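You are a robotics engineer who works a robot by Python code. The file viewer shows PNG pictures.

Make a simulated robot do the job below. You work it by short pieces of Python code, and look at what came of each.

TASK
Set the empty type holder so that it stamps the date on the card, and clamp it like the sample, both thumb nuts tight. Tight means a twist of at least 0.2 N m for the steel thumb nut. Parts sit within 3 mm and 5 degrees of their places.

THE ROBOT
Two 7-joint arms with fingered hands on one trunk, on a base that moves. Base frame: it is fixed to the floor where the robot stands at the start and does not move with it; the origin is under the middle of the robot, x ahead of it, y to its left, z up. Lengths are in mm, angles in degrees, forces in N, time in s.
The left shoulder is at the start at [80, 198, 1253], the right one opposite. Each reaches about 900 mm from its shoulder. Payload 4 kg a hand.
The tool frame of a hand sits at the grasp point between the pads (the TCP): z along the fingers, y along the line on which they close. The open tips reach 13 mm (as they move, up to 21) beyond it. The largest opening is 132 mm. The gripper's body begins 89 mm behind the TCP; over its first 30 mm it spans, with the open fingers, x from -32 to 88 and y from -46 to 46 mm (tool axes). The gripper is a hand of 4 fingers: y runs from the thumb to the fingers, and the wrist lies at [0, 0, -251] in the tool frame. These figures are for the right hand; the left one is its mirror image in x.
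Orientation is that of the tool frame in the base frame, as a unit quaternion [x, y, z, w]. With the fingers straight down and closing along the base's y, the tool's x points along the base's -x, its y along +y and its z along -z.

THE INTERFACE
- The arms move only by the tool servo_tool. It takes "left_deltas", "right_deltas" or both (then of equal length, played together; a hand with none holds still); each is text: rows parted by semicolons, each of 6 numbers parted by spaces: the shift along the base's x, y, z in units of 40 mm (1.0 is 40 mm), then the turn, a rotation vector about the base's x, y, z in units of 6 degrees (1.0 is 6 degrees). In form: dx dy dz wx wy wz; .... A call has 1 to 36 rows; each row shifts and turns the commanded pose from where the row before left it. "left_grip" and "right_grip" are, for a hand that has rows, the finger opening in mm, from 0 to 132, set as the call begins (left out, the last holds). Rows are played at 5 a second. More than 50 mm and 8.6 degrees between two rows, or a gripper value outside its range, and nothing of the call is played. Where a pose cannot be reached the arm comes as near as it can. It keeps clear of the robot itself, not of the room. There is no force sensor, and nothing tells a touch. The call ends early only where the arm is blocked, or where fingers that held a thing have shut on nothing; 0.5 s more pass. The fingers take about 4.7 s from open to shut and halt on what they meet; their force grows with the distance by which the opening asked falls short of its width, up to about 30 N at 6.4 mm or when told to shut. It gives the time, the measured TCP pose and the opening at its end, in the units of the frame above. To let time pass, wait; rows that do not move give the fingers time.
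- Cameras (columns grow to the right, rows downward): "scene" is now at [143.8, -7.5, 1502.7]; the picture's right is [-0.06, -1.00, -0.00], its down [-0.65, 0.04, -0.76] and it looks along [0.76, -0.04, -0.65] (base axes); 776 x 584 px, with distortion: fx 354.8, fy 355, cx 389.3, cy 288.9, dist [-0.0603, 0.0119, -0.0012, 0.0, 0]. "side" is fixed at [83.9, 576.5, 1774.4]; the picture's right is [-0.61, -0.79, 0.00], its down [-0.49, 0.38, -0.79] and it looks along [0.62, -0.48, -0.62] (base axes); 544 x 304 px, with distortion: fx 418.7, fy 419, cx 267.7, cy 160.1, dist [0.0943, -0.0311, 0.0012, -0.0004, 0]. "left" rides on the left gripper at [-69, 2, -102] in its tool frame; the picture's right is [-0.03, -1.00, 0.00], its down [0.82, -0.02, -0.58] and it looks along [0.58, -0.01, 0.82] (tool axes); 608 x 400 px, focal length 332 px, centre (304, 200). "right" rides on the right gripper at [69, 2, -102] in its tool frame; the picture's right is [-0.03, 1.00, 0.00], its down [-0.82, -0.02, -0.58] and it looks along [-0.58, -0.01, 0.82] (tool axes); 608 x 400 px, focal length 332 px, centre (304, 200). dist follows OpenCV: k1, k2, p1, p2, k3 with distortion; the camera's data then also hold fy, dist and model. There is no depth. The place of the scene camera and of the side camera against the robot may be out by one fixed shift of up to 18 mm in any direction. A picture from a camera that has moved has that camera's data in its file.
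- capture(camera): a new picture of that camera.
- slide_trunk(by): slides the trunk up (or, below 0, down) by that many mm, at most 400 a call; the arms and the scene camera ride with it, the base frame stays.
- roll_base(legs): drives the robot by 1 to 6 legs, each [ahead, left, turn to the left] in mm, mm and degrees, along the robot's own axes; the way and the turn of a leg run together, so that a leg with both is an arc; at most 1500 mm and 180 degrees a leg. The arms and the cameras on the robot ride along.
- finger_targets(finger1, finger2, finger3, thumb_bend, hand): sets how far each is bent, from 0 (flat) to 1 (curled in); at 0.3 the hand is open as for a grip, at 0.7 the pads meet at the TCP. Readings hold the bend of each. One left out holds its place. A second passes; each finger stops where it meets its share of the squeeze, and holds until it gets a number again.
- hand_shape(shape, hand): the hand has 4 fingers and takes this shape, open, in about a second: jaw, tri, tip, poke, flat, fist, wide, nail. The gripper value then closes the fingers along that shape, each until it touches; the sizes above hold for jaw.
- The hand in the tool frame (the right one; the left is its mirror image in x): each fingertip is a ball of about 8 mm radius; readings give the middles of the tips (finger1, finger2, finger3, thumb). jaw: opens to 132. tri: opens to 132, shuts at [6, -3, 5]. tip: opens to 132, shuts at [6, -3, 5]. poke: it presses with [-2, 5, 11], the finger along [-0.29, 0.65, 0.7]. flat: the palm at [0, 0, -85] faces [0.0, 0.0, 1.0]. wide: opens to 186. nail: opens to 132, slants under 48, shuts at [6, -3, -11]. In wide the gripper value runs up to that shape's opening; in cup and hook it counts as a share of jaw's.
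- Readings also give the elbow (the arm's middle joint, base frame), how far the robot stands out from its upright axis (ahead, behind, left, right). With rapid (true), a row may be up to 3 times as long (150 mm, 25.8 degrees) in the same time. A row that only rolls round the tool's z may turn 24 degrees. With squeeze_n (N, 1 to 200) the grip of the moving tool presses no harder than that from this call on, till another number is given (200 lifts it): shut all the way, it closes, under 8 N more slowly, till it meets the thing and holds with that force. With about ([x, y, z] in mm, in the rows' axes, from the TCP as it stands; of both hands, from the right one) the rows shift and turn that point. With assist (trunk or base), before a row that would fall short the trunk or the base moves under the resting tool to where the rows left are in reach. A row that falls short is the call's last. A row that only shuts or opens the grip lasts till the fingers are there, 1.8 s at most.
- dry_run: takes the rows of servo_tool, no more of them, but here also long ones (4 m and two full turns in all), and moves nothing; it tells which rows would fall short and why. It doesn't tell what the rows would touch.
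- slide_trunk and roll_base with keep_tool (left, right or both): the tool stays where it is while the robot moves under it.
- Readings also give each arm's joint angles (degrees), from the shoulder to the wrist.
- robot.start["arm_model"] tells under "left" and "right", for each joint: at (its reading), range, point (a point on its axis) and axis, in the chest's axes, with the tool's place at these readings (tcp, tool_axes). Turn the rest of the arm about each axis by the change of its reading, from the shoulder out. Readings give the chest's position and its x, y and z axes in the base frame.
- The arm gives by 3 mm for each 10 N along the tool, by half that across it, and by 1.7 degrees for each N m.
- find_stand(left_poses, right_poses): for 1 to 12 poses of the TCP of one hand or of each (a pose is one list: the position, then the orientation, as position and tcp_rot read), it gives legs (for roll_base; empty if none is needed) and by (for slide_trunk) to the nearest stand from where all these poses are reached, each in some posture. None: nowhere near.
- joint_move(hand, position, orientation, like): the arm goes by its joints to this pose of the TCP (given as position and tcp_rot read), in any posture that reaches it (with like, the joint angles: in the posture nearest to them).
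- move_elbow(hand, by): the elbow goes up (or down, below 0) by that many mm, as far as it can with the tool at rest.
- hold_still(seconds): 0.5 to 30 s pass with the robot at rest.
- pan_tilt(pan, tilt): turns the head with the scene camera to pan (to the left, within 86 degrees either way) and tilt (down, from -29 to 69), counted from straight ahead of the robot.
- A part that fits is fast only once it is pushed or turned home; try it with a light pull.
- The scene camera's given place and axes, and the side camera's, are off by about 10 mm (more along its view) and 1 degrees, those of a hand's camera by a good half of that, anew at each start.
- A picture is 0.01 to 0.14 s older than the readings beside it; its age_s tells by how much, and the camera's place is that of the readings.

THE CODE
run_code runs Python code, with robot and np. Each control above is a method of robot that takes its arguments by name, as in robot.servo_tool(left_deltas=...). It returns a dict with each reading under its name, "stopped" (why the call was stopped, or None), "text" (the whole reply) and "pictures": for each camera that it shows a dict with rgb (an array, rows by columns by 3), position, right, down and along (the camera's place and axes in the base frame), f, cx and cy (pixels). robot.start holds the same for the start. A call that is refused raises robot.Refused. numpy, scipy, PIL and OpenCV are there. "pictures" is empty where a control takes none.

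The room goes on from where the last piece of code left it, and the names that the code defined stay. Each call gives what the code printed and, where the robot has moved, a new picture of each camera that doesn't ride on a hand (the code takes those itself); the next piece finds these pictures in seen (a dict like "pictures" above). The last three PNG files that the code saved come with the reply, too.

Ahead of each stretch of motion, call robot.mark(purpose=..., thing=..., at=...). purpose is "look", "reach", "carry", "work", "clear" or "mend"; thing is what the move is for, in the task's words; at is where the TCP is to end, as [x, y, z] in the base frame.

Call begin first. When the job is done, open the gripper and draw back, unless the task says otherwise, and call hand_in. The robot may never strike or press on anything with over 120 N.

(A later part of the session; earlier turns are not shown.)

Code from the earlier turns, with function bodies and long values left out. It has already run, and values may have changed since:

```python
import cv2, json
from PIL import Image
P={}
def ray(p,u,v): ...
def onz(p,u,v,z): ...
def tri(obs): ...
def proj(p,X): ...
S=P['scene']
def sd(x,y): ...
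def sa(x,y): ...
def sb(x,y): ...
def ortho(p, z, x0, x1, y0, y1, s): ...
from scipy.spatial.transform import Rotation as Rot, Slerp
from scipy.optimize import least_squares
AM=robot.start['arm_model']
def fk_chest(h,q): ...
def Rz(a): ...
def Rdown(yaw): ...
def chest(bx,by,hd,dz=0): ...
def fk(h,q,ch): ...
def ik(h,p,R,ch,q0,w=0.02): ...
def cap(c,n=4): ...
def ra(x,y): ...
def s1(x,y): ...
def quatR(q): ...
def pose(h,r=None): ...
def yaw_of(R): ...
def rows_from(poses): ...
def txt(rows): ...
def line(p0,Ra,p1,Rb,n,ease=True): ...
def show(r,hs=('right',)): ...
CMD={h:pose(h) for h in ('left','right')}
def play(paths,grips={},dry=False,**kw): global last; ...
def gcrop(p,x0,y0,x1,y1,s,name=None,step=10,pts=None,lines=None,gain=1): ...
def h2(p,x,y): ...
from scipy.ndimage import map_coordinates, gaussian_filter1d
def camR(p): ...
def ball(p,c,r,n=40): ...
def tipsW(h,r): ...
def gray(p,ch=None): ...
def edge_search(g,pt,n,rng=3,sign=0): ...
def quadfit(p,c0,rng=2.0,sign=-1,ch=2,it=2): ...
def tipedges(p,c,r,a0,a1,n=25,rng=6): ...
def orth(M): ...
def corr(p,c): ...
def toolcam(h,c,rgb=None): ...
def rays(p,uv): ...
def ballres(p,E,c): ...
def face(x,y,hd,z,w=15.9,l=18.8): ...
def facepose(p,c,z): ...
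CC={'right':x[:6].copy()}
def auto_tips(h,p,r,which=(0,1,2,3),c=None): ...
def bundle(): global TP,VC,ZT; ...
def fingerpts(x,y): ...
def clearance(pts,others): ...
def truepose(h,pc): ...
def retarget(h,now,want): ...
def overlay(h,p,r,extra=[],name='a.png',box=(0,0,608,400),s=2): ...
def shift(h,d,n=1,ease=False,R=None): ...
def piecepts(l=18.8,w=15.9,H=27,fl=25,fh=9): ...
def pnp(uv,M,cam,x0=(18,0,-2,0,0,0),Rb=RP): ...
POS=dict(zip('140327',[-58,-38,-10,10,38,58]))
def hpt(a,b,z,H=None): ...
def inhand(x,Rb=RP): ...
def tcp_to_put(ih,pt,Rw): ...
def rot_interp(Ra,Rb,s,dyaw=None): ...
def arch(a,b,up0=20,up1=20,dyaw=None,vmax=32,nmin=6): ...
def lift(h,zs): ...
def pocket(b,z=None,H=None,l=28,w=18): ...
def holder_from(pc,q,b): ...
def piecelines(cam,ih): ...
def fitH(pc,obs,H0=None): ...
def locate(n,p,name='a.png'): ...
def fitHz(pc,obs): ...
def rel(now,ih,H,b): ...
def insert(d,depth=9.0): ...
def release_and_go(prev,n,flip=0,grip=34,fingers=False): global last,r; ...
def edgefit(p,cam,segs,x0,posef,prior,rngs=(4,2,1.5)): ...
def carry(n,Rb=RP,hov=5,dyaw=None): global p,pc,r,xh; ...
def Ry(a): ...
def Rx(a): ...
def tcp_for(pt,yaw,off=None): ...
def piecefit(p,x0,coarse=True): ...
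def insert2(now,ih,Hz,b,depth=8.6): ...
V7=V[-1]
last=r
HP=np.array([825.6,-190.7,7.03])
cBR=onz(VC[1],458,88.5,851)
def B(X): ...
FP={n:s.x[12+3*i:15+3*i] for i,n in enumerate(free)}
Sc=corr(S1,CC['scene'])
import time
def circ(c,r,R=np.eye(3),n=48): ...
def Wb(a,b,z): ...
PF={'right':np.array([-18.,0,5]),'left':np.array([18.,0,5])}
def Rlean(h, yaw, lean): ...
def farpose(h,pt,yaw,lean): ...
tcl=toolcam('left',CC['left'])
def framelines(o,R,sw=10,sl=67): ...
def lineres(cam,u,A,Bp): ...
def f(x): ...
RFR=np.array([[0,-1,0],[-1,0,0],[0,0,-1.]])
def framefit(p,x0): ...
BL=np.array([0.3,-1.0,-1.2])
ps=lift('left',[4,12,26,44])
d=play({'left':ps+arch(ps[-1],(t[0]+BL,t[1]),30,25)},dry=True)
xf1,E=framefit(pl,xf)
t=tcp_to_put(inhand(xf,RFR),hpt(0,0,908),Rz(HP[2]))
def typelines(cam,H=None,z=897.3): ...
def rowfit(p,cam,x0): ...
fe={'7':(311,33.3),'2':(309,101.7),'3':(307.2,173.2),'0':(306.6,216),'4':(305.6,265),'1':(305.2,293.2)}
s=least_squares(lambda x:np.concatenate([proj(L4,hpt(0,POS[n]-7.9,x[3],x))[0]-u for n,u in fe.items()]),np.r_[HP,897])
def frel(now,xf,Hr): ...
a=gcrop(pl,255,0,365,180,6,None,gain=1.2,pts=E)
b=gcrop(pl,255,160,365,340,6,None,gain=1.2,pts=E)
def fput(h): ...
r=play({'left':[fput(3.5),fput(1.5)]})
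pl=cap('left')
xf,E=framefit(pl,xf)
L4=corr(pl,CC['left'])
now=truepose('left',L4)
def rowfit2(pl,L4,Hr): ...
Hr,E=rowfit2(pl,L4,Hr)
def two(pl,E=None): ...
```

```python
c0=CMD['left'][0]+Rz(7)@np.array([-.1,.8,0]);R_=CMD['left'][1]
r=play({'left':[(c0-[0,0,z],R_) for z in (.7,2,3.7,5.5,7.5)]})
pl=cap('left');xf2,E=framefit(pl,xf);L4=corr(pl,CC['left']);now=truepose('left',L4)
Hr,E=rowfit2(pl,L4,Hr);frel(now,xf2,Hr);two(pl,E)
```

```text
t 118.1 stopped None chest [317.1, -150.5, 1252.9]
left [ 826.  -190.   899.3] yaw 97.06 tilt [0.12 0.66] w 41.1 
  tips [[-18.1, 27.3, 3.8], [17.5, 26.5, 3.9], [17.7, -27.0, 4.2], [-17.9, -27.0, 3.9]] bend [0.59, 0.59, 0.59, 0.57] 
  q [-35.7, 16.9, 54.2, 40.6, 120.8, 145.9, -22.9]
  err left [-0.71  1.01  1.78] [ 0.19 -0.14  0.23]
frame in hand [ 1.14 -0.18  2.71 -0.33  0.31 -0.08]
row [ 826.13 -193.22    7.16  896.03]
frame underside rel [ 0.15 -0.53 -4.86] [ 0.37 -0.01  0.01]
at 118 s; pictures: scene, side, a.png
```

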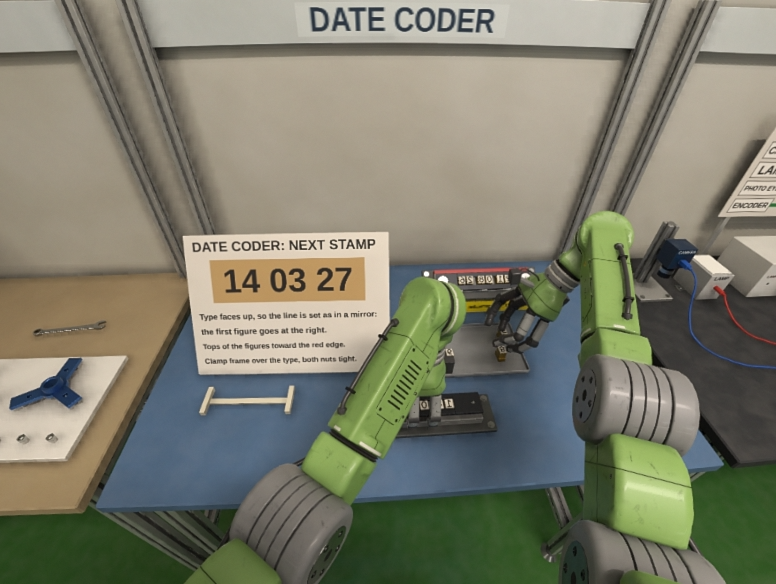

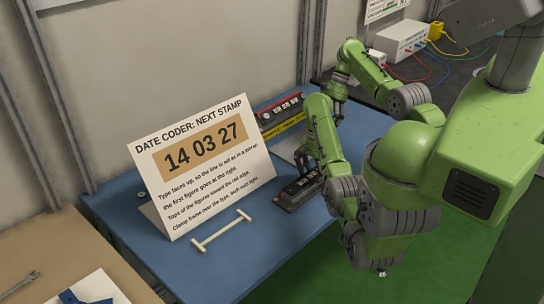

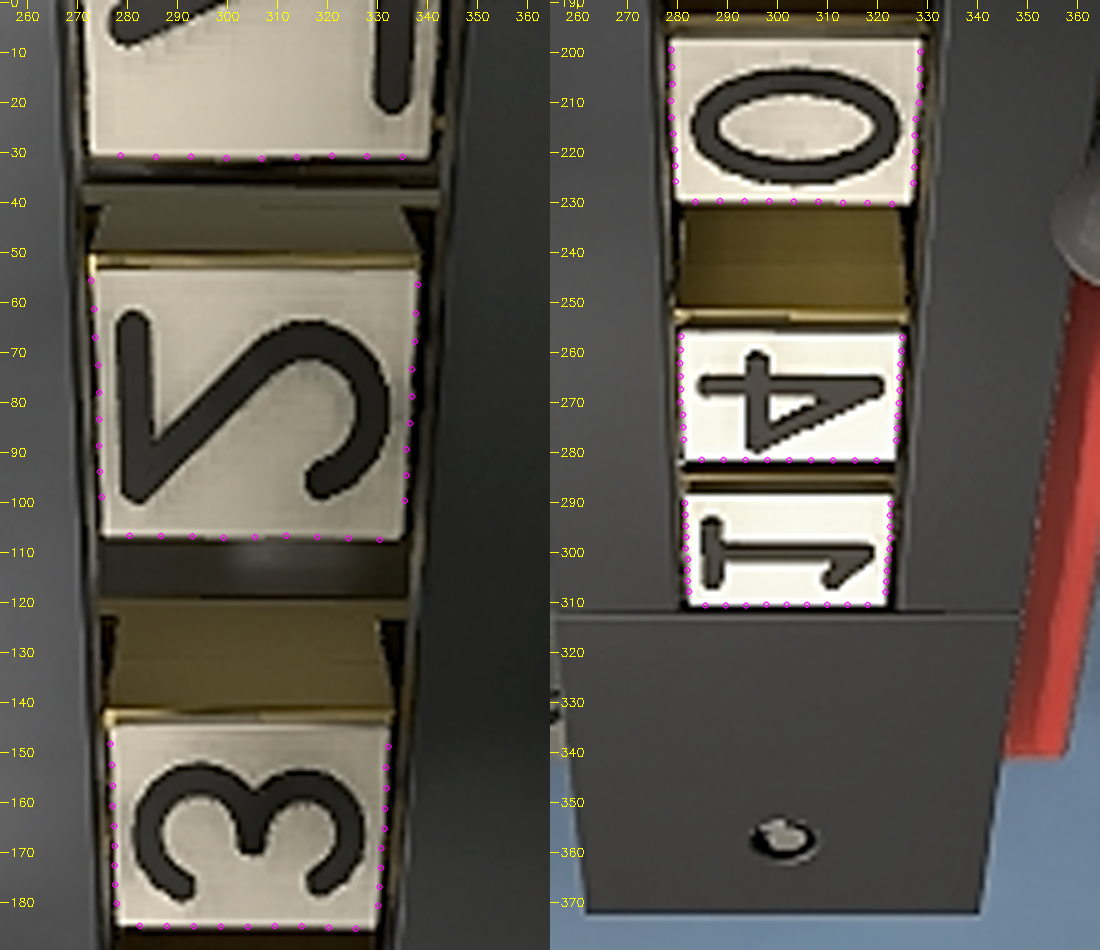

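```python
c0=CMD['left'][0]+Rz(7)@np.array([0,.2,0]);R_=CMD['left'][1]
r=play({'left':[(c0-[0,0,z],R_) for z in (2,4.8,7.5,9.3)]})
pl=cap('left');xf2,E=framefit(pl,xf)
gcrop(pl,140,0,480,400,2,'b.png',step=20,gain=1.2)
assert np.abs(xf2-xf).max()<2.5
robot.mark(purpose="clear",thing="clamp frame",at=(CMD['left'][0]+[0,0,55]).round().tolist())
r=play({'left':[CMD['left']]},{'left':54})
r=play({'left':lift('left',[8,28,55])})
pl=cap('left');L5=corr(pl,CC['left'])
gcrop(pl,140,0,480,400,3,'a.png',step=20,gain=1.2,lines=[proj(L5,L) for L in framelines(hpt(0,0,885,Hr),Rz(7.03))])
S4=cap('scene');gcrop(S4,330,370,510,450,6,'c.png')
```

```text
t 119.2 stopped None chest [317.6, -149.9, 1252.6]
left [ 825.8 -189.9  889.2] yaw 97.06 tilt [0.06 0.41] w 41.2 
  tips [[-18.1, 27.3, 3.8], [17.5, 26.5, 3.9], [17.7, -27.0, 4.2], [-17.9, -27.0, 3.9]] bend [0.59, 0.59, 0.59, 0.57] 
  q [-35.6, 16.7, 52.7, 41.8, 122.0, 144.5, -21.8]
  err left [-0.88  0.91  0.98] [-0.06 -0.08  0.23]
frame in hand [ 1.48 -0.36  2.76  0.09  0.52 -0.03]
t 120.7 stopped None chest [318.4, -149.7, 1252.9]
left [ 826.  -189.3  889.7] yaw 97.06 tilt [0.05 0.57] w 54.9 
  tips [[-17.7, 34.1, 4.8], [17.6, 35.3, 6.0], [18.2, -38.5, 6.3], [-18.1, -35.2, 4.4]] bend [0.54, 0.54, 0.52, 0.54] 
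  q [-35.6, 16.7, 52.5, 41.9, 122.1, 144.3, -21.7]
  err left [-0.68  1.51  1.48] [ 0.1  -0.07  0.23]
t 121.7 stopped None chest [316.2, -150.2, 1254.1]
left [ 822.8 -188.5  946.3] yaw 97.06 tilt [0.13 0.5 ] w 53.6 
  tips [[-17.7, 34.1, 4.8], [17.6, 35.3, 6.0], [18.0, -34.9, 6.3], [-18.4, -34.7, 5.7]] bend [0.54, 0.54, 0.53, 0.54] 
  q [-35.7, 17.4, 63.2, 34.4, 114.5, 153.5, -29.3]
  err left [-3.88  2.31  3.08] [ 0.03 -0.15  0.23]
at 122 s; pictures: scene, side, b.png, a.png, c.png
```

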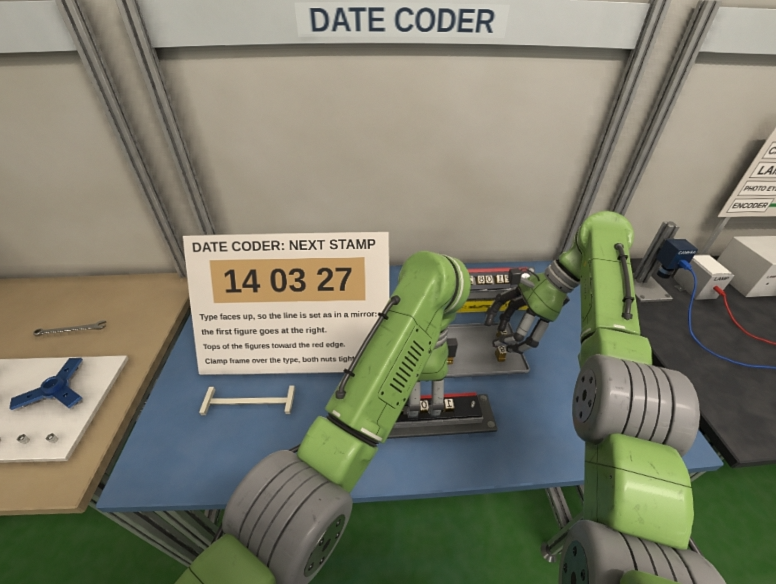

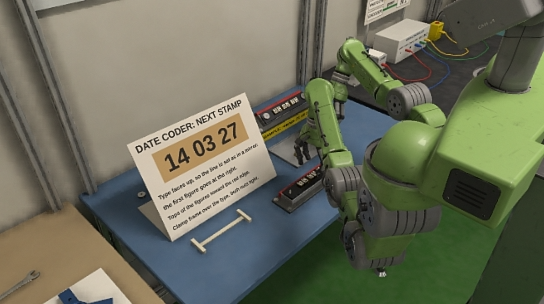

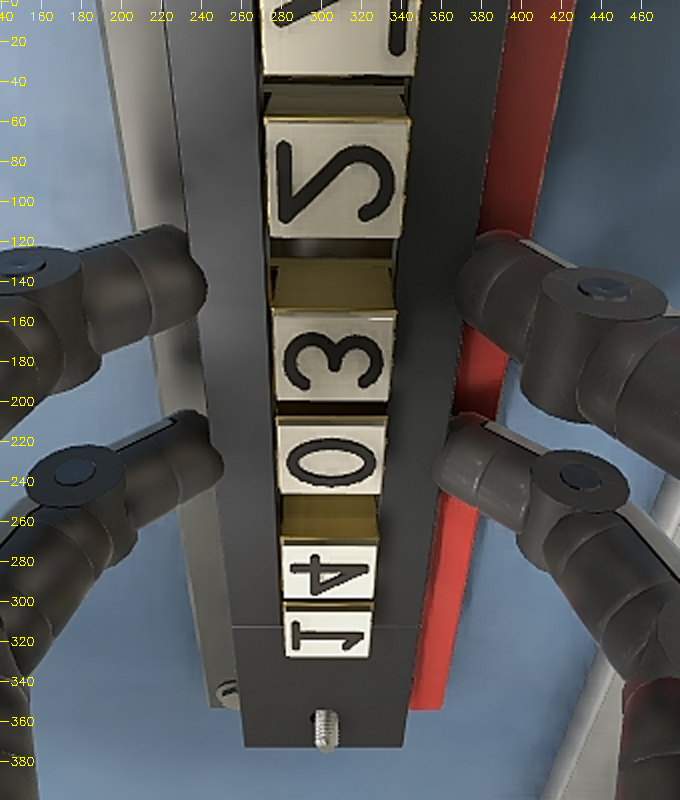

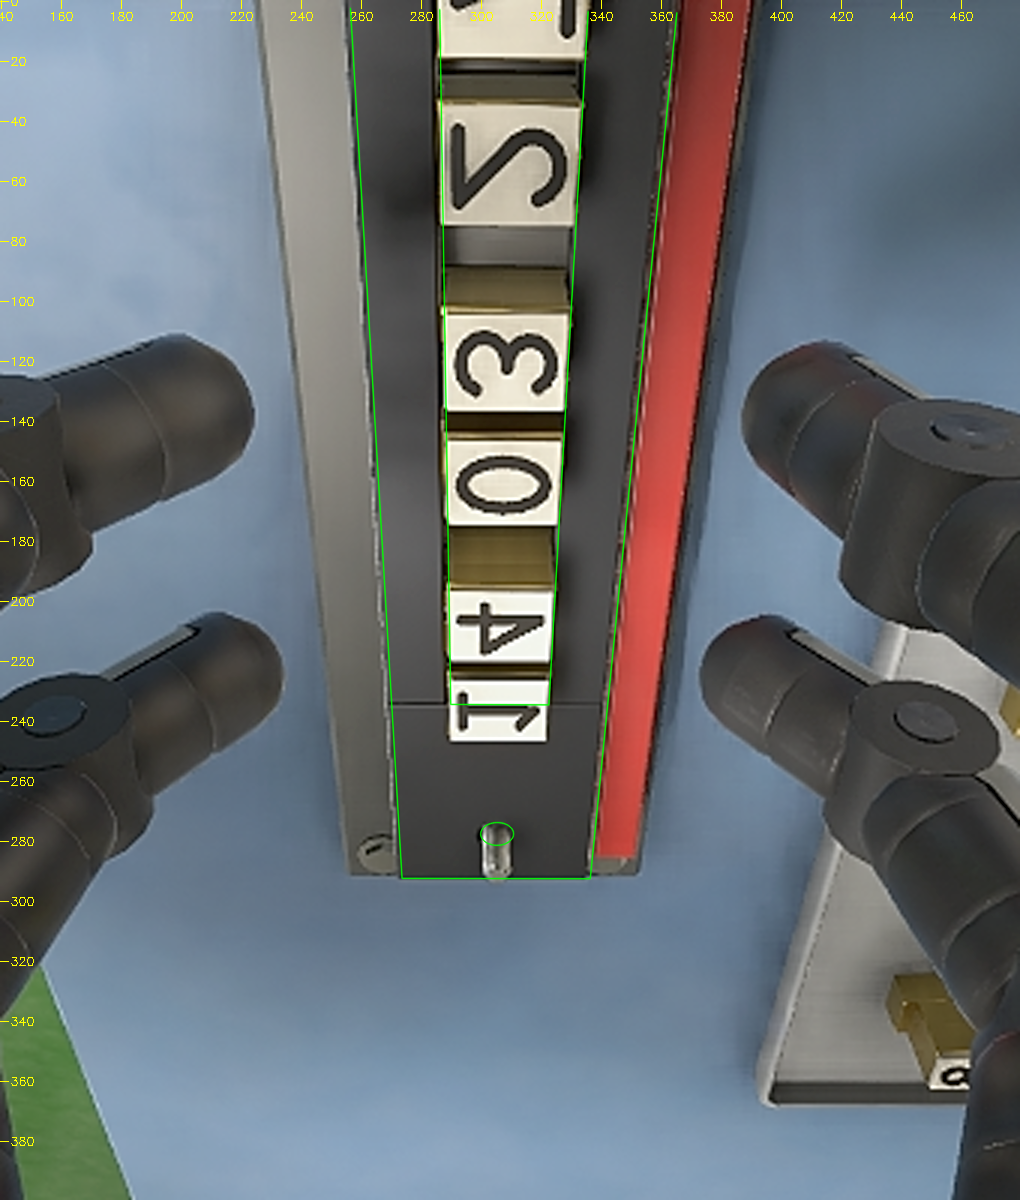

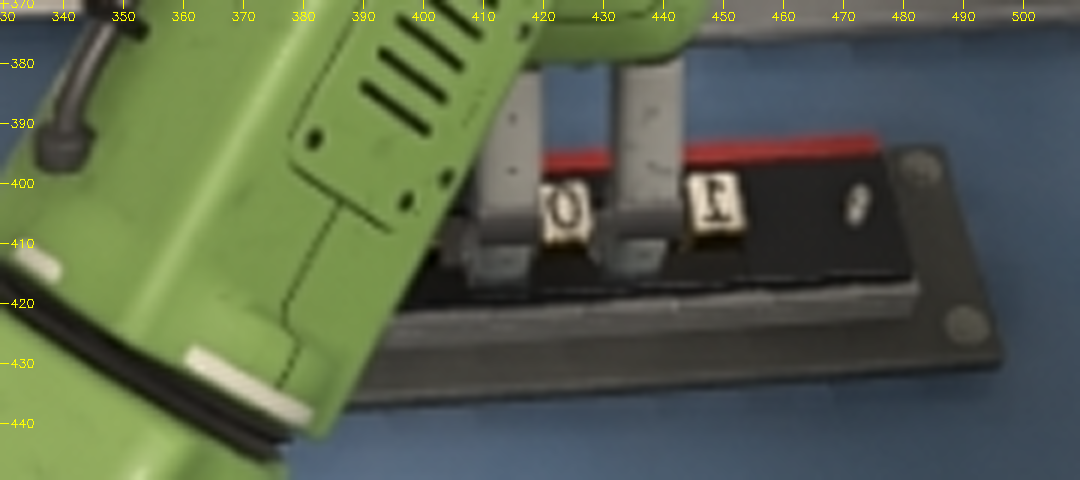

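```python
R0c=corr(P['right'],CC['right']);L0c=corr(P['left'],CC['left']);S0c=corr(S,CC['scene']);S4c=corr(S4,CC['scene'])
for n,X in dict(footRa=onz(R0c,186,90,10),footRb=onz(R0c,154,94,10),footLa=onz(R0c,514,44,10),footLb=onz(R0c,553,36,10),footRback=onz(R0c,231,220,10),
   sceneLa=onz(S0c,293,497,10),sceneLb=onz(S0c,262,500,10),sceneR=onz(S0c,537,450,10)).items(): print(n,X,B(X))
for z in (250,300,350): print(z,onz(L0c,330,130,z),onz(L0c,251,165,z),onz(L0c,406,165,z),onz(L0c,325,221,z))
print('skirt',onz(L0c,330,106,40))
def chest_of(r): return np.array(r['chest position']),orth(np.array(r['chest axes']).T)
def armballs(h,q,ch):
    m=AM[h];R=np.eye(3);t=np.zeros(3);ax=[];pts=[]
    for i in range(7):
        a=np.array(m['axis'][i]);a/=np.linalg.norm(a);p=np.array(m['point'][i]);pts.append(ch[1]@(R@p+t)+ch[0]);ax.append(ch[1]@R@a)
        Ri=Rot.from_rotvec(a*np.radians(q[i]-m['at'][i])).as_matrix();t=R@(p-Ri@p)+t;R=R@Ri
    sg=1 if h=='right' else -1
    return pts,[sg*a for a in ax]
def drawarm(cam,h,r):
    pts,ax=armballs(h,r[h+'_joint angles'],chest_of(r));w=pts[5]
    return [ball(cam,c,rad) for c,rad in [(w,40),(w-ax[4]*90,40),(w-ax[4]*180,45),(w+ax[6]*90,38),(pts[3],55)]]+[(proj(cam,np.array([w-ax[4]*200,w,w+ax[6]*251])),(255,0,255)),(proj(cam,np.array([w,w+ax[5]*60])),(255,0,0))]
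D4=cap('side');D4c=corr(D4,CC['side'])
gcrop(S4,280,180,680,480,3,'a.png',step=0,lines=drawarm(S4c,'left',last)+drawarm(S4c,'right',last))
gcrop(D4,250,20,470,230,5,'b.png',step=0,lines=drawarm(D4c,'left',last)+drawarm(D4c,'right',last))
gcrop(S,170,340,660,530,2.5,'c.png',step=20,gain=1.5)
print(last['robot x, y, heading'],B([*last['robot x, y, heading'][:2],0]),last['trunk travel left (down, up)'])
```

```text
footRa [ 790.54 -705.37   10.  ] [ -97.79 -506.51   10.  ]
footRb [ 801.65 -811.54   10.  ] [ -99.76 -613.24   10.  ]
footLa [669.89 308.96  10.  ] [-93.39 514.96  10.  ]
footLb [649.68 417.94  10.  ] [-100.11  625.6    10.  ]
footRback [1326.24 -635.31   10.  ] [ 442.46 -502.54   10.  ]
sceneLa [664.38 311.38  10.  ] [-98.56 518.04  10.  ]
sceneLb [658.33 429.83  10.  ] [-90.07 636.34  10.  ]
sceneR [ 786.84 -701.93   10.  ] [-101.03 -502.64   10.  ]
250 [227.68  -1.81 250.  ] [119.06 215.99 250.  ] [ 125.1 -224.1  250. ] [-80.67  -4.38 250.  ]
300 [248.84   2.81 300.  ] [146.75 207.51 300.  ] [ 152.43 -206.1   300.  ] [-40.95   0.4  300.  ]
350 [270.     7.43 350.  ] [174.44 199.02 350.  ] [ 179.76 -188.11  350.  ] [ -1.24   5.18 350.  ]
skirt [220.12 -16.34  40.  ]
[313.6, -148.5, 6.7] [-502.99  104.55    0.  ] [-660.0, 180.0]
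at 122 s; pictures: a.png, b.png, c.png
```

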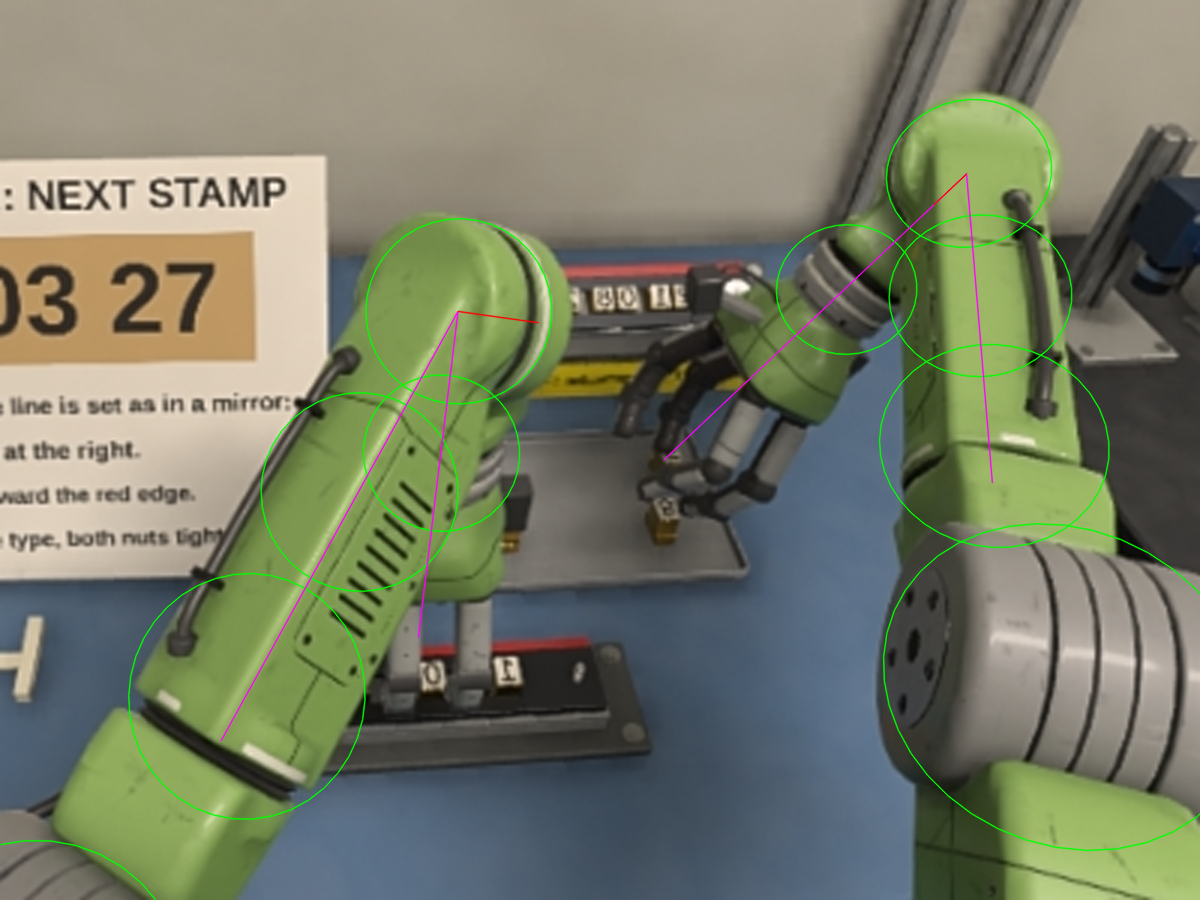

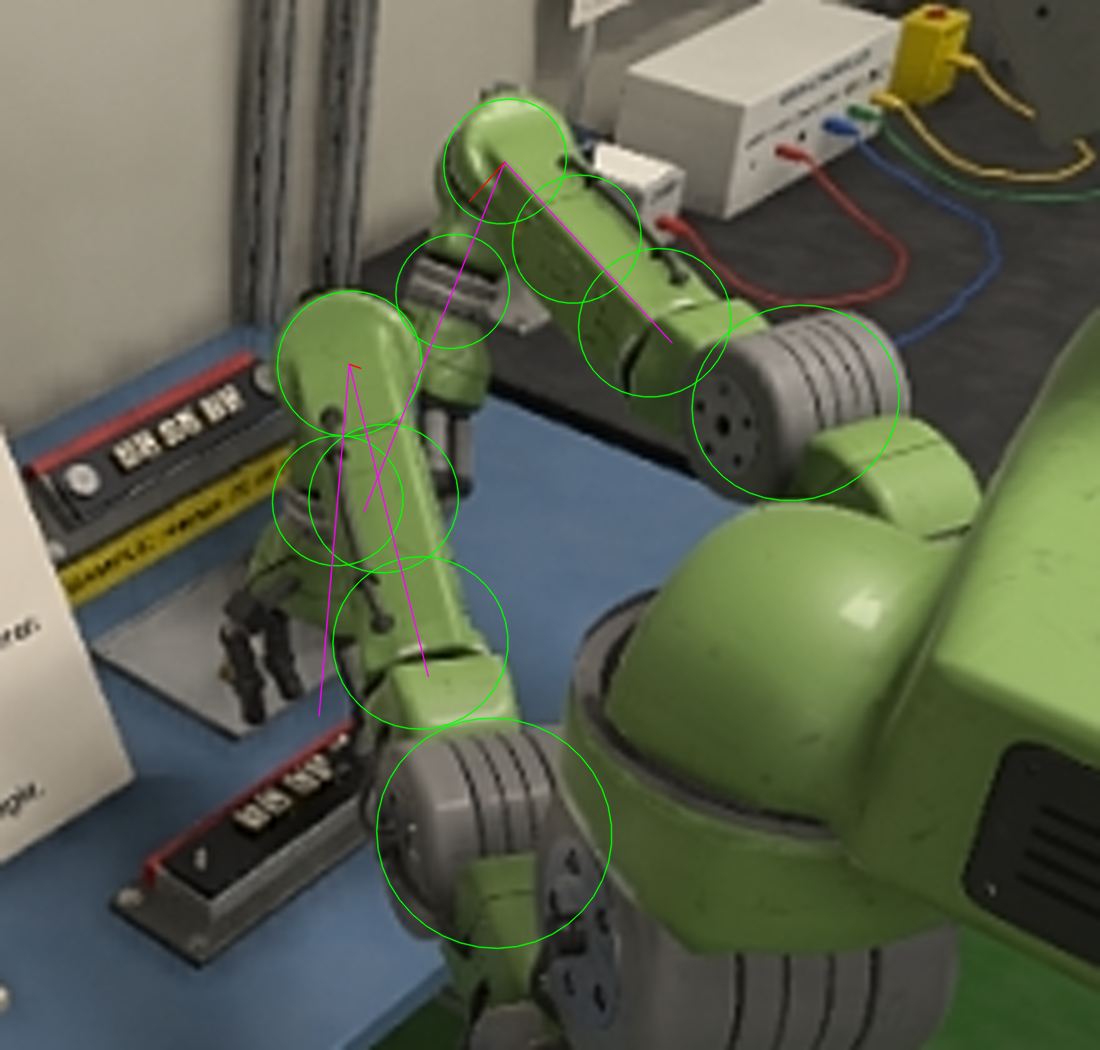

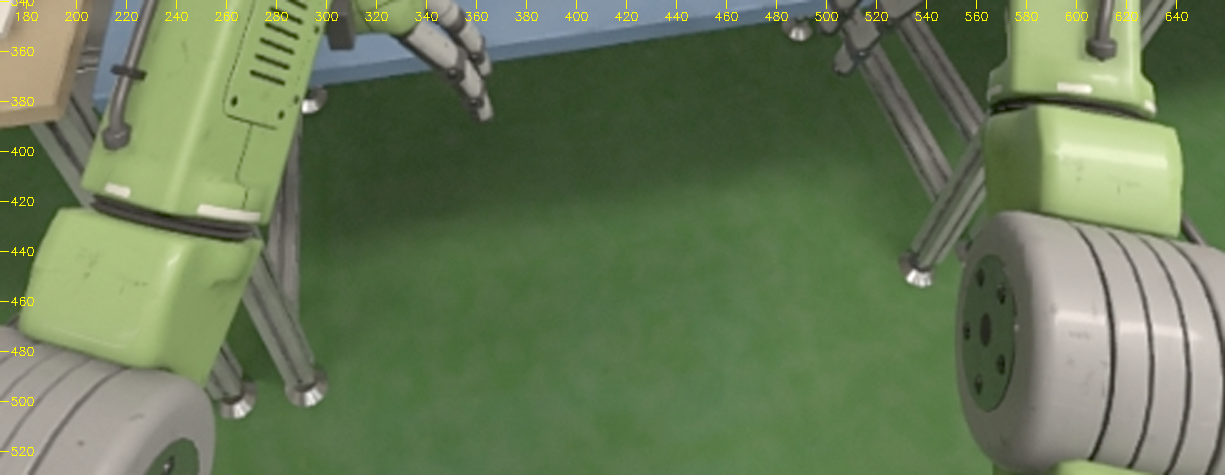

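```python
nutR=Wb(358.7,88.7,858);nutL=Wb(358.5,421,858)
cq=[cBR,FP['cBL'],FP['cTL'],FP['cTR']]
CARD=np.array([(1-t)*((1-s)*cq[0]+s*cq[1])+t*((1-s)*cq[3]+s*cq[2]) for s in np.linspace(0,1,43) for t in np.linspace(0,1,31)])
SAMP=np.array([Wb(a,b,np.interp(a,[285,300,330,400],[885,950,975,975])) for a in np.arange(285,400,10) for b in np.arange(-350,-49,10)])
POST=np.array([Wb(a,b,z) for a in (465,485) for b in (495,515,535,580,600,620) for z in np.arange(850,1500,15)])
WALL=np.array([Wb(503,b,z) for b in np.arange(-300,700,20) for z in np.arange(850,1500,20)])
from scipy.spatial import cKDTree
OBS={k:cKDTree(v) for k,v in dict(card=CARD,samp=SAMP,post=POST,wall=WALL).items()}
def spheres(h,q,ch):
    pts,ax=armballs(h,q,ch);w=pts[5];p,R,_=fk(h,q,ch);sx=1 if h=='right' else -1
    L=[(w,44,'wrist'),(w+ax[5]*18,40,'wrist')]+[(w-ax[4]*t,36+t/30,'fore') for t in range(30,220,15)]+[(pts[3],62,'elbow'),((pts[3]+pts[4])/2,50,'elbow'),(pts[2],65,'upper')]
    L+=[(p+R@[0,0,z],40,'hand') for z in (-220,-190,-160,-130,-110)]
    L+=[(p+R@[sx*74,y,-108],20,'cam') for y in (-12,12)]+[(p+R@[sx*55,0,-135],18,'cam')]
    L+=[(p+R@[x,s*y,z],11,'finger') for x in (-18,18) for s in (-1,1) for y,z in ((42,-15),(52,-45),(42,-75))]
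    return L
def clear(h,q,ch):
    L=spheres(h,q,ch);C=np.array([l[0] for l in L]);rad=np.array([l[1] for l in L]);out={}
    for k,T in OBS.items():
        d=T.query(C)[0]-rad;out[k]=(int(d.min()),L[d.argmin()][2])
    return out
qR0=np.array([10,60,10,10,70,-110,40.]);qL0=np.array([10,60,10,10,100,110,100.])
for a,dz in ((-345,60),(-325,110),(-295,165)):
  for lean in (15,22,30):
    bp=Wb(a,228,0);ch=chest(bp[0]-5,bp[1]-2,7,dz)
    for h,n,q0,yaw in (('right',nutR,qR0,-83),('left',nutL,qL0,-83)):
        q,e=ik(h,*farpose(h,n,yaw,lean),ch,q0);print(a,dz,lean,h,q.round(),round(e,1),clear(h,q,ch))
```

```text
-345 60 15 right [ -1.  72. -12.  19.  43. -93.  26.] 7.1 {'card': (-21, 'fore'), 'samp': (82, 'hand'), 'post': (341, 'cam'), 'wall': (87, 'finger')}
-345 60 15 left [  4.  67. -12.  29. 163. 101. 143.] 10.0 {'card': (-27, 'fore'), 'samp': (390, 'cam'), 'post': (76, 'wrist'), 'wall': (90, 'finger')}
-345 60 22 right [  2.  71. -12.  19.  50. -94.  22.] 9.2 {'card': (-9, 'fore'), 'samp': (64, 'hand'), 'post': (357, 'cam'), 'wall': (89, 'finger')}
-345 60 22 left [  6.  61. -12.  41. 163. 111. 138.] 26.0 {'card': (-13, 'fore'), 'samp': (402, 'cam'), 'post': (80, 'wrist'), 'wall': (100, 'finger')}
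-345 60 30 right [  5.  70. -12.  19.  59. -95.  18.] 14.1 {'card': (16, 'fore'), 'samp': (43, 'hand'), 'post': (376, 'cam'), 'wall': (93, 'finger')}
-345 60 30 left [  8.  58. -12.  49. 163. 120. 133.] 50.0 {'card': (8, 'fore'), 'samp': (417, 'cam'), 'post': (89, 'wrist'), 'wall': (115, 'finger')}
-325 110 15 right [ -1.  67. -12.  19.  41. -87.  22.] 6.1 {'card': (-14, 'fore'), 'samp': (82, 'hand'), 'post': (340, 'cam'), 'wall': (86, 'finger')}
-325 110 15 left [  4.  59. -12.  36. 163. 100. 144.] 13.9 {'card': (-23, 'fore'), 'samp': (388, 'cam'), 'post': (78, 'finger'), 'wall': (92, 'finger')}
-325 110 22 right [  2.  66. -12.  19.  49. -88.  18.] 8.8 {'card': (-6, 'fore'), 'samp': (64, 'hand'), 'post': (356, 'cam'), 'wall': (88, 'finger')}
-325 110 22 left [  6.  55. -12.  46. 163. 109. 139.] 33.5 {'card': (-14, 'fore'), 'samp': (401, 'cam'), 'post': (82, 'wrist'), 'wall': (103, 'finger')}
-325 110 30 right [  5.  65. -12.  19.  57. -90.  13.] 14.5 {'card': (16, 'fore'), 'samp': (44, 'hand'), 'post': (376, 'cam'), 'wall': (93, 'finger')}
-325 110 30 left [  8.  52. -12.  52. 163. 117. 134.] 59.3 {'card': (6, 'fore'), 'samp': (415, 'cam'), 'post': (89, 'wrist'), 'wall': (116, 'finger')}
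-295 165 15 right [ -1.  61. -12.  19.  39. -81.  18.] 3.6 {'card': (-6, 'fore'), 'samp': (82, 'hand'), 'post': (340, 'cam'), 'wall': (84, 'finger')}
-295 165 15 left [  4.  51. -12.  42. 163.  98. 145.] 19.4 {'card': (-18, 'fore'), 'samp': (387, 'cam'), 'post': (80, 'finger'), 'wall': (93, 'finger')}
-295 165 22 right [  2.  61. -12.  19.  47. -82.  13.] 6.8 {'card': (-1, 'fore'), 'samp': (64, 'hand'), 'post': (356, 'cam'), 'wall': (87, 'finger')}
-295 165 22 left [  6.  47. -12.  50. 163. 106. 140.] 41.8 {'card': (-10, 'fore'), 'samp': (399, 'cam'), 'post': (83, 'wrist'), 'wall': (104, 'finger')}
-295 165 30 right [  5.  60. -12.  19.  56. -84.   8.] 13.5 {'card': (17, 'fore'), 'samp': (44, 'hand'), 'post': (375, 'cam'), 'wall': (91, 'finger')}
-295 165 30 left [  8.  46. -12.  55. 163. 114. 134.] 68.9 {'card': (8, 'fore'), 'samp': (414, 'cam'), 'post': (85, 'wrist'), 'wall': (117, 'finger')}
at 122 s; pictures: none, as the robot has not moved
```

```python
def family(h,p,R,ch,q0):
    rg=np.array(AM[h]['range']);out=[]
    for q4 in (5,15,25,35,45,55,65):
        def f(z):
            q=np.r_[z[:3],q4,z[3:]];a,b,_=fk(h,q,ch);return np.r_[a-p,Rot.from_matrix(b@R.T).as_rotvec()*300]
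        s=least_squares(f,np.r_[q0[:3],q0[4:]],method='lm',max_nfev=150);q=np.r_[s.x[:3],q4,s.x[3:]]
        if np.linalg.norm(s.fun)<.5: out.append((q,np.min(np.minimum(q-rg[:,0],rg[:,1]-q)[[0,1,2,4,5,6]])))
    return out
qR0=np.array([10,30,50,20,85,-125,40.]);qL0=np.array([10,30,50,20,150,130,130.])
print('gusset',B(onz(corr(V7,CC['right']),195,348,851)),B(onz(corr(V7,CC['right']),345,319,851)))
t0=time.time()
for a,b,hd,dz in ((-290,235,0,0),(-290,235,0,-60),(-260,235,0,-30),(-310,225,-12,-40)):
  for lean,az in ((33,0),(38,0),(38,12)):
    bp=Wb(a,b,0);ch=chest(bp[0]-5,bp[1]-2,7+hd,dz)
    for h,n,q0,yaw in (('right',nutR,qR0,-83-az),('left',nutL,qL0,-83+az)):
        F=family(h,*farpose(h,n,yaw,lean),ch,q0)
        print(a,b,hd,dz,lean,az,h,[(int(q[3]),int(q[4]),int(m),min(v[0] for v in clear(h,q,ch).values())) for q,m in F])
print(time.time()-t0)
```

```text
gusset [296.49 124.24 851.  ] [166.38 127.99 851.  ]
-290 235 0 0 33 0 right [(5, 69, 48, 22), (15, 72, 47, 21), (25, 74, 42, 21), (35, 77, 38, 20), (45, 80, 34, 20), (55, 82, 28, 19), (65, 83, 10, 19)]
-290 235 0 0 33 0 left [(5, 174, -10, 26), (15, 171, -7, 25), (25, 169, -5, 24), (35, 167, -3, 22), (45, 165, -1, 21), (55, 163, 0, 21), (65, 163, 0, 20)]
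-290 235 0 0 38 0 right [(5, 74, 51, 16), (15, 77, 46, 16), (25, 79, 42, 16), (35, 82, 38, 16), (45, 84, 35, 16), (55, 86, 24, 16), (65, 86, 3, 16)]
-290 235 0 0 38 0 left [(5, 178, -14, 39), (15, 176, -12, 38), (25, 173, -9, 36), (35, 171, -7, 35), (45, 170, -6, 34), (55, 168, -4, 33), (65, 170, -9, 34)]
-290 235 0 0 38 12 right [(5, 71, 37, 18), (15, 73, 42, 18), (25, 75, 48, 18), (35, 77, 46, 18), (45, 79, 43, 18), (55, 81, 40, 18), (65, 83, 28, 18)]
-290 235 0 0 38 12 left [(5, 183, -19, 42), (15, 181, -17, 41), (25, 179, -15, 39), (35, 177, -13, 38), (45, 175, -11, 37), (55, 173, -9, 36), (65, 172, -8, 35)]
-290 235 0 -60 33 0 right [(5, 74, 40, 21), (15, 78, 37, 20), (25, 81, 32, 19), (35, 85, 27, 19), (45, 89, 23, 18), (55, 93, 19, 18), (65, 95, 16, 17)]
-290 235 0 -60 33 0 left [(5, 169, -5, 24), (15, 166, -2, 22), (25, 163, 0, 21), (35, 160, 3, 19), (45, 157, 6, 17), (55, 154, 9, 16), (65, 153, 10, 15)]
-290 235 0 -60 38 0 right [(5, 79, 42, 16), (15, 83, 37, 16), (25, 86, 32, 16), (35, 90, 28, 16), (45, 93, 24, 16), (55, 96, 20, 16), (65, 98, 18, 16)]
-290 235 0 -60 38 0 left [(5, 173, -9, 36), (15, 171, -7, 34), (25, 168, -4, 33), (35, 165, -1, 31), (45, 163, 0, 29), (55, 161, 2, 27), (65, 160, 3, 27)]
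-290 235 0 -60 38 12 right [(5, 75, 29, 18), (15, 77, 34, 18), (25, 80, 41, 18), (35, 83, 37, 18), (45, 86, 33, 18), (55, 89, 30, 18), (65, 91, 26, 18)]
-290 235 0 -60 38 12 left [(5, 179, -15, 40), (15, 176, -12, 38), (25, 174, -10, 36), (35, 172, -8, 35), (45, 170, -6, 33), (55, 168, -4, 31), (65, 166, -2, 30)]
-260 235 0 -30 33 0 right [(5, 73, 30, 20), (15, 76, 35, 19), (25, 80, 34, 19), (35, 84, 29, 18), (45, 88, 24, 17), (55, 92, 20, 16), (65, 95, 16, 16)]
-260 235 0 -30 33 0 left [(5, 170, -6, 23), (15, 167, -3, 21), (25, 164, 0, 20), (35, 161, 2, 18), (45, 158, 5, 17), (55, 155, 8, 15), (65, 152, 11, 13)]
-260 235 0 -30 38 0 right [(5, 78, 33, 16), (15, 81, 38, 16), (25, 85, 34, 16), (35, 88, 29, 16), (45, 92, 25, 16), (55, 96, 21, 16), (65, 99, 17, 16)]
-260 235 0 -30 38 0 left [(5, 174, -10, 35), (15, 171, -7, 33), (25, 169, -5, 31), (35, 166, -2, 30), (45, 163, 0, 28), (55, 160, 3, 26), (65, 158, 5, 24)]
-260 235 0 -30 38 12 right [(5, 74, 21, 18), (15, 76, 26, 18), (25, 78, 32, 18), (35, 81, 40, 18), (45, 84, 36, 18), (55, 87, 32, 18), (65, 90, 28, 18)]
-260 235 0 -30 38 12 left [(5, 180, -16, 39), (15, 177, -13, 37), (25, 175, -11, 36), (35, 173, -9, 34), (45, 171, -7, 32), (55, 168, -4, 31), (65, 166, -2, 29)]
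-310 225 -12 -40 33 0 right [(15, 66, 20, 28), (25, 68, 9, 28)]
-310 225 -12 -40 33 0 left [(5, 168, -4, 16), (15, 165, -1, 14), (25, 162, 1, 13), (35, 159, 4, 11), (45, 155, 8, 9), (55, 152, 11, 7), (65, 149, 9, 6)]
-310 225 -12 -40 38 0 right []
-310 225 -12 -40 38 0 left [(5, 172, -8, 28), (15, 169, -5, 26), (25, 166, -2, 24), (35, 163, 0, 22), (45, 160, 3, 20), (55, 158, 5, 18), (65, 156, 7, 17)]
-310 225 -12 -40 38 12 right [(5, 69, 57, 18), (15, 71, 53, 18), (25, 73, 46, 18), (35, 75, 37, 18), (45, 76, 24, 18), (55, 76, 4, 18)]
-310 225 -12 -40 38 12 left [(5, 178, -14, 33), (15, 176, -12, 31), (25, 173, -9, 29), (35, 171, -7, 27), (45, 168, -4, 25), (55, 166, -2, 23), (65, 164, 0, 21)]
1.8113820552825928
at 122 s; pictures: none, as the robot has not moved
```

```python
ST=(-265,238)
LL,YL,LR,YR=35,-93,34,-83
bp=Wb(*ST,0);ch=chest(bp[0]-5,bp[1]-2,7,0)
for h,n,q0,yaw,lean in (('right',nutR,qR0,YR,LR),('left',nutL,qL0,YL,LL)):
    for dzz in (0,30):
        F=family(h,*farpose(h,n+[0,0,dzz],yaw,lean),ch,q0)
        print(h,dzz,[(int(q[3]),int(q[4]),int(m),[v[0] for v in clear(h,q,ch).values()]) for q,m in F])
tr=farpose('right',Wb(115,-178,1012),YR,LR);tl=farpose('left',Wb(10,470,950),YL,LL)
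ch0=chest_of(last)
qr,e1=ik('right',*tr,ch0,np.array(last['right_joint angles']));ql,e2=ik('left',*tl,ch0,np.array([30,20,65,35,140,140,110.]));print(qr,e1,ql,e2)
for s_ in np.linspace(0,1,6):
    c=(ch0[0]+Rz(7.03)@np.array([ST[0]+503,ST[1]-104.5,0])*s_,ch0[1]);print(s_,clear('right',qr,c),clear('left',ql,c))
plf=arch(CMD['left'],tl,15,10,dyaw=170);pr=line(*CMD['right'],*tr,len(plf));print(len(plf))
d=play({'right':pr,'left':plf},dry=True)
print('sample top',[B(tri([(VC[1],*a),(Sc,*b)])[0]) for a,b in [((290,391),(433.7,269.5)),((321,385),(422,270)),((320,293),(423,302))]])
```

```text
right 0 [(5, 71, 37, [23, 28, 381, 81]), (15, 74, 42, [22, 28, 381, 81]), (25, 77, 39, [22, 28, 381, 81]), (35, 80, 35, [21, 28, 381, 81]), (45, 84, 30, [20, 28, 381, 81]), (55, 87, 27, [20, 28, 381, 81]), (65, 89, 24, [19, 28, 381, 81])]
right 30 [(5, 74, 33, [25, 45, 381, 81]), (15, 77, 38, [24, 45, 381, 81]), (25, 81, 34, [23, 45, 381, 81]), (35, 84, 29, [23, 45, 381, 81]), (45, 88, 25, [22, 45, 381, 81]), (55, 92, 20, [21, 45, 381, 81]), (65, 95, 17, [21, 45, 381, 81])]
left 0 [(5, 169, -5, [25, 439, 31, 69]), (15, 167, -3, [24, 439, 31, 69]), (25, 164, 0, [22, 439, 31, 69]), (35, 161, 2, [21, 439, 31, 69]), (45, 158, 5, [19, 439, 31, 69]), (55, 156, 7, [18, 439, 30, 68]), (65, 156, 5, [18, 439, 30, 68])]
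left 30 [(5, 167, -3, [28, 437, 31, 69]), (15, 163, 0, [27, 437, 31, 69]), (25, 160, 3, [26, 437, 31, 69]), (35, 157, 6, [24, 437, 30, 68]), (45, 153, 10, [23, 437, 30, 68]), (55, 150, 9, [21, 437, 30, 68]), (65, 103, -39, [21, 437, 31, 68])]
[  21.31   43.66   56.85    3.     95.35 -148.92   50.63] 0.003501709272276366 [ 33.17  24.36  71.04   3.   135.93 163.    73.74] 19.43641809566199
0.0 {'card': (200, 'finger'), 'samp': (154, 'finger'), 'post': (712, 'finger'), 'wall': (325, 'finger')} {'card': (100, 'finger'), 'samp': (539, 'finger'), 'post': (380, 'wrist'), 'wall': (418, 'wrist')}
0.2 {'card': (165, 'finger'), 'samp': (113, 'finger'), 'post': (668, 'finger'), 'wall': (277, 'finger')} {'card': (67, 'finger'), 'samp': (545, 'finger'), 'post': (332, 'wrist'), 'wall': (370, 'wrist')}
0.4 {'card': (138, 'finger'), 'samp': (80, 'finger'), 'post': (626, 'finger'), 'wall': (229, 'finger')} {'card': (44, 'finger'), 'samp': (556, 'finger'), 'post': (286, 'wrist'), 'wall': (323, 'wrist')}
0.6000000000000001 {'card': (111, 'finger'), 'samp': (52, 'finger'), 'post': (586, 'finger'), 'wall': (182, 'finger')} {'card': (50, 'finger'), 'samp': (572, 'finger'), 'post': (239, 'finger'), 'wall': (275, 'wrist')}
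0.8 {'card': (87, 'finger'), 'samp': (42, 'finger'), 'post': (549, 'finger'), 'wall': (134, 'finger')} {'card': (86, 'finger'), 'samp': (592, 'finger'), 'post': (191, 'finger'), 'wall': (228, 'wrist')}
1.0 {'card': (86, 'finger'), 'samp': (42, 'finger'), 'post': (514, 'finger'), 'wall': (87, 'finger')} {'card': (107, 'cam'), 'samp': (616, 'finger'), 'post': (144, 'finger'), 'wall': (182, 'finger')}
24
left hand would fall short: row 10, 11, 12, 13, 14, 15, 16, 17, 19 (row 10: joint 4, 6 at its end (1 is at the shoulder); short by 18.0 mm and 5.0 degrees; the last pose is in reach with the trunk moved by 50.0 mm; with assist the robot looks for a place from which the rows are in reach)
left fingertips at the last pose, as now bent (base frame): [[809.0, 247.0, 973.0], [812.0, 276.0, 952.0], [742.0, 279.0, 951.0], [740.0, 250.0, 972.0]]
right fingertips at the last pose, as now bent (base frame): [[984.0, -319.0, 1033.0], [987.0, -348.0, 1013.0], [932.0, -355.0, 1013.0], [928.0, -325.0, 1033.0]]
sample top [array([343.38, -79.  , 951.  ]), array([356.78, -51.65, 940.12]), array([298.7 , -50.33, 882.57])]
at 122 s; pictures: scene, side
```

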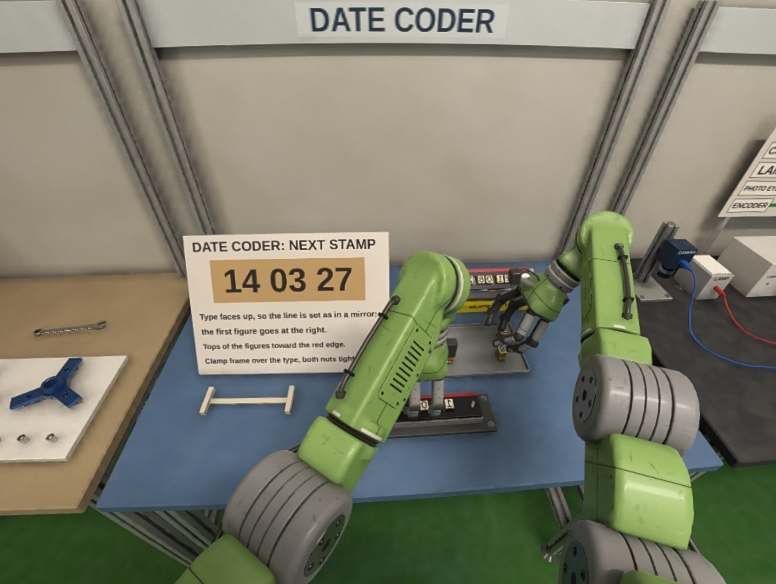

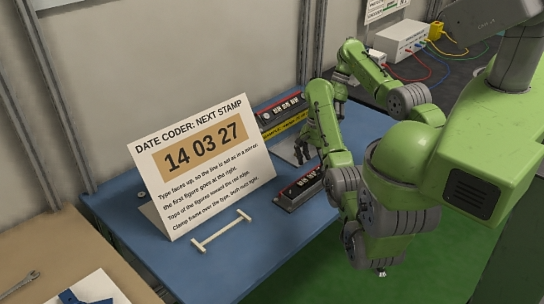

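```python
SAMP=np.array([Wb(a,b,np.interp(a,[290,300,330,400],[860,940,958,958])) for a in np.arange(290,400,10) for b in np.arange(-350,-49,10)]);OBS['samp']=cKDTree(SAMP)
Rl=Rot.from_rotvec(-np.radians(28)*Rz(35)[:,0]).as_matrix()@Rdown(YL);tl=(Wb(25,485,930)-Rl@PF['left'],Rl)
tr=farpose('right',Wb(115,-170,992),YR,LR)
qr,e1=ik('right',*tr,ch0,np.array(last['right_joint angles']));ql,e2=ik('left',*tl,ch0,np.array([30,20,65,35,140,140,110.]));print(qr,e1,ql,e2)
mn=999
for s_ in np.linspace(0,1,11):
    c=(ch0[0]+Rz(7.03)@np.array([ST[0]+503,ST[1]-104.5,0])*s_,ch0[1]);a_=[v[0] for v in clear('right',qr,c).values()]+[v[0] for v in clear('left',ql,c).values()];mn=min(mn,*a_);print(round(s_,1),a_)
plf=arch(CMD['left'],tl,0,5,dyaw=170);pr=line(*CMD['right'],*tr,len(plf));print(len(plf))
d=play({'right':pr,'left':plf},dry=True)
assert 'every row is in reach' in d['text'] and mn>25
robot.mark(purpose="reach",thing="thumb nuts behind the card",at=tl[0].round().tolist())
r=play({'right':pr,'left':plf},{'left':42,'right':42})
```

```text
[  20.57   40.84   57.53    3.55   91.92 -145.02   47.17] 0.0016934622910056926 [ 35.42   2.38  73.92  35.73 150.11 148.11  86.26] 0.004891380425791784
0.0 [190, 147, 704, 325, 103, 553, 390, 428]
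0.1 [172, 126, 682, 301, 88, 555, 366, 404]
0.2 [156, 106, 661, 277, 75, 558, 343, 381]
0.3 [143, 88, 639, 253, 60, 563, 319, 357]
0.4 [132, 72, 618, 229, 52, 569, 295, 333]
0.5 [113, 60, 598, 206, 54, 577, 271, 309]
0.6 [99, 47, 578, 182, 63, 585, 247, 285]
0.7 [86, 40, 559, 158, 79, 594, 224, 262]
0.8 [77, 39, 541, 134, 91, 605, 200, 238]
0.9 [75, 39, 523, 110, 94, 617, 176, 214]
1.0 [81, 39, 506, 87, 102, 627, 153, 190]
24
every row is in reach
left fingertips at the last pose, as now bent (base frame): [[818.0, 262.0, 955.0], [823.0, 295.0, 942.0], [756.0, 294.0, 921.0], [752.0, 261.0, 935.0]]
right fingertips at the last pose, as now bent (base frame): [[982.0, -311.0, 1013.0], [986.0, -341.0, 993.0], [930.0, -348.0, 993.0], [927.0, -317.0, 1013.0]]
t 127.5 stopped None chest [316.3, -147.4, 1250.6]
right [ 956.7 -331.3 1007.3] yaw -82.80 tilt [-3.93 31.53] w 41.7 
  tips [[18.0, 29.2, 4.7], [-17.9, 28.4, 5.6], [-18.3, -28.9, 5.2], [19.1, -28.5, 5.4]] bend [0.57, 0.57, 0.57, 0.57] 
  q [20.6, 37.8, 57.8, 10.2, 98.6, -152.2, 55.2]
left [785.9 281.2 943. ] yaw -93.09 tilt [ 15.13 -22.28] w 41.2 
  tips [[-18.4, 28.3, 4.5], [18.5, 29.1, 5.5], [17.9, -29.0, 4.9], [-18.1, -28.8, 4.8]] bend [0.58, 0.57, 0.58, 0.57] 
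  q [35.9, 2.1, 74.8, 36.3, 148.0, 151.1, 84.0]
  err right [-2.36  2.01  1.09] [-0.31 -0.1   0.18]
  err left [-1.91  2.18  1.93] [-0.23  0.26 -0.18]
at 128 s; pictures: scene, side
```

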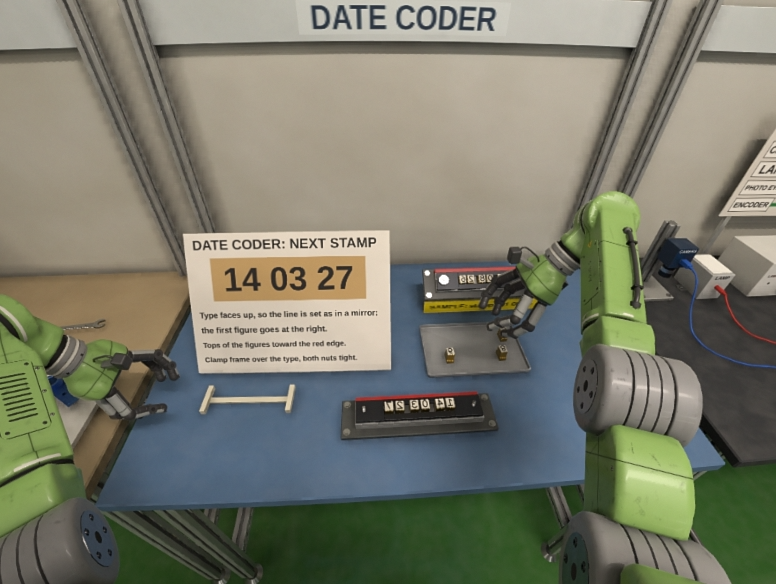

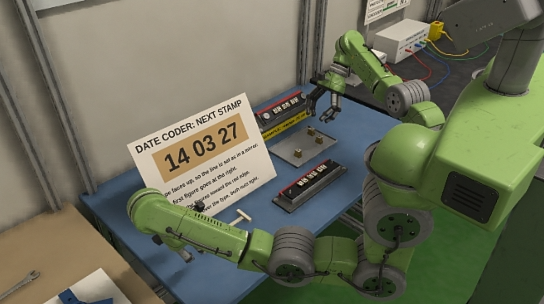

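```python
S5c=corr(cap('scene'),CC['scene'])
X1=tri([(S0c,106,279.5),(S5c,39,331)]);X2=tri([(S0c,160,270.5),(S5c,101,324)]);print(X1,B(X1[0]),X2,B(X2[0]))
assert X1[0][2]<885
dv=Rz(0.3)@np.array([ST[0]+503,ST[1]-104.5,0]);print(dv)
robot.mark(purpose="reach",thing="thumb nuts behind the card",at=(CMD['right'][0]+Rz(6.7)@dv).round().tolist())
r=robot.roll_base(legs=[[float(dv[0]),float(dv[1]),0]]);last=r;show(r,('left','right'));print(r['robot x, y, heading'],B([*r['robot x, y, heading'][:2],0]))
CMD={h:pose(h) for h in ('left','right')}
p=cap('right');pl=cap('left');NR=[corr(p,CC['right'])];NL=[corr(pl,CC['left'])]
overlay('right',p,r,[proj(NR[0],circ(nutR,13))],name='a.png');overlay('left',pl,r,[proj(NL[0],circ(nutL,13))],name='b.png')
```

```text
(array([988.18, 765.63, 848.51]), [0.88, 0.88]) [278.4  929.24 848.51] (array([1025.68,  618.79,  846.99]), [0.75, 0.75]) [297.65 778.92 846.99]
[237.3  134.74   0.  ]
t 130.1 stopped None chest [542.8, 13.2, 1250.8]
left [1014.7  439.9  941.7] yaw -93.43 tilt [ 15.15 -22.25] w 41.2 
  tips [[-18.4, 28.3, 4.5], [18.5, 29.1, 5.5], [17.9, -29.0, 4.9], [-18.1, -28.8, 4.8]] bend [0.58, 0.57, 0.58, 0.57] 
  q [35.8, 2.1, 74.8, 36.2, 148.0, 151.1, 83.9]
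right [1181.4 -173.5 1006.9] yaw -83.22 tilt [-3.98 31.69] w 41.7 
  tips [[18.0, 29.2, 4.7], [-17.9, 28.4, 5.6], [-18.3, -28.9, 5.2], [19.1, -28.5, 5.4]] bend [0.57, 0.57, 0.57, 0.57] 
  q [20.6, 38.5, 57.1, 9.9, 98.6, -152.2, 55.1]
[538.6, 12.7, 6.6] [-259.95  237.      0.  ]
at 130 s; pictures: scene, side, a.png, b.png
```

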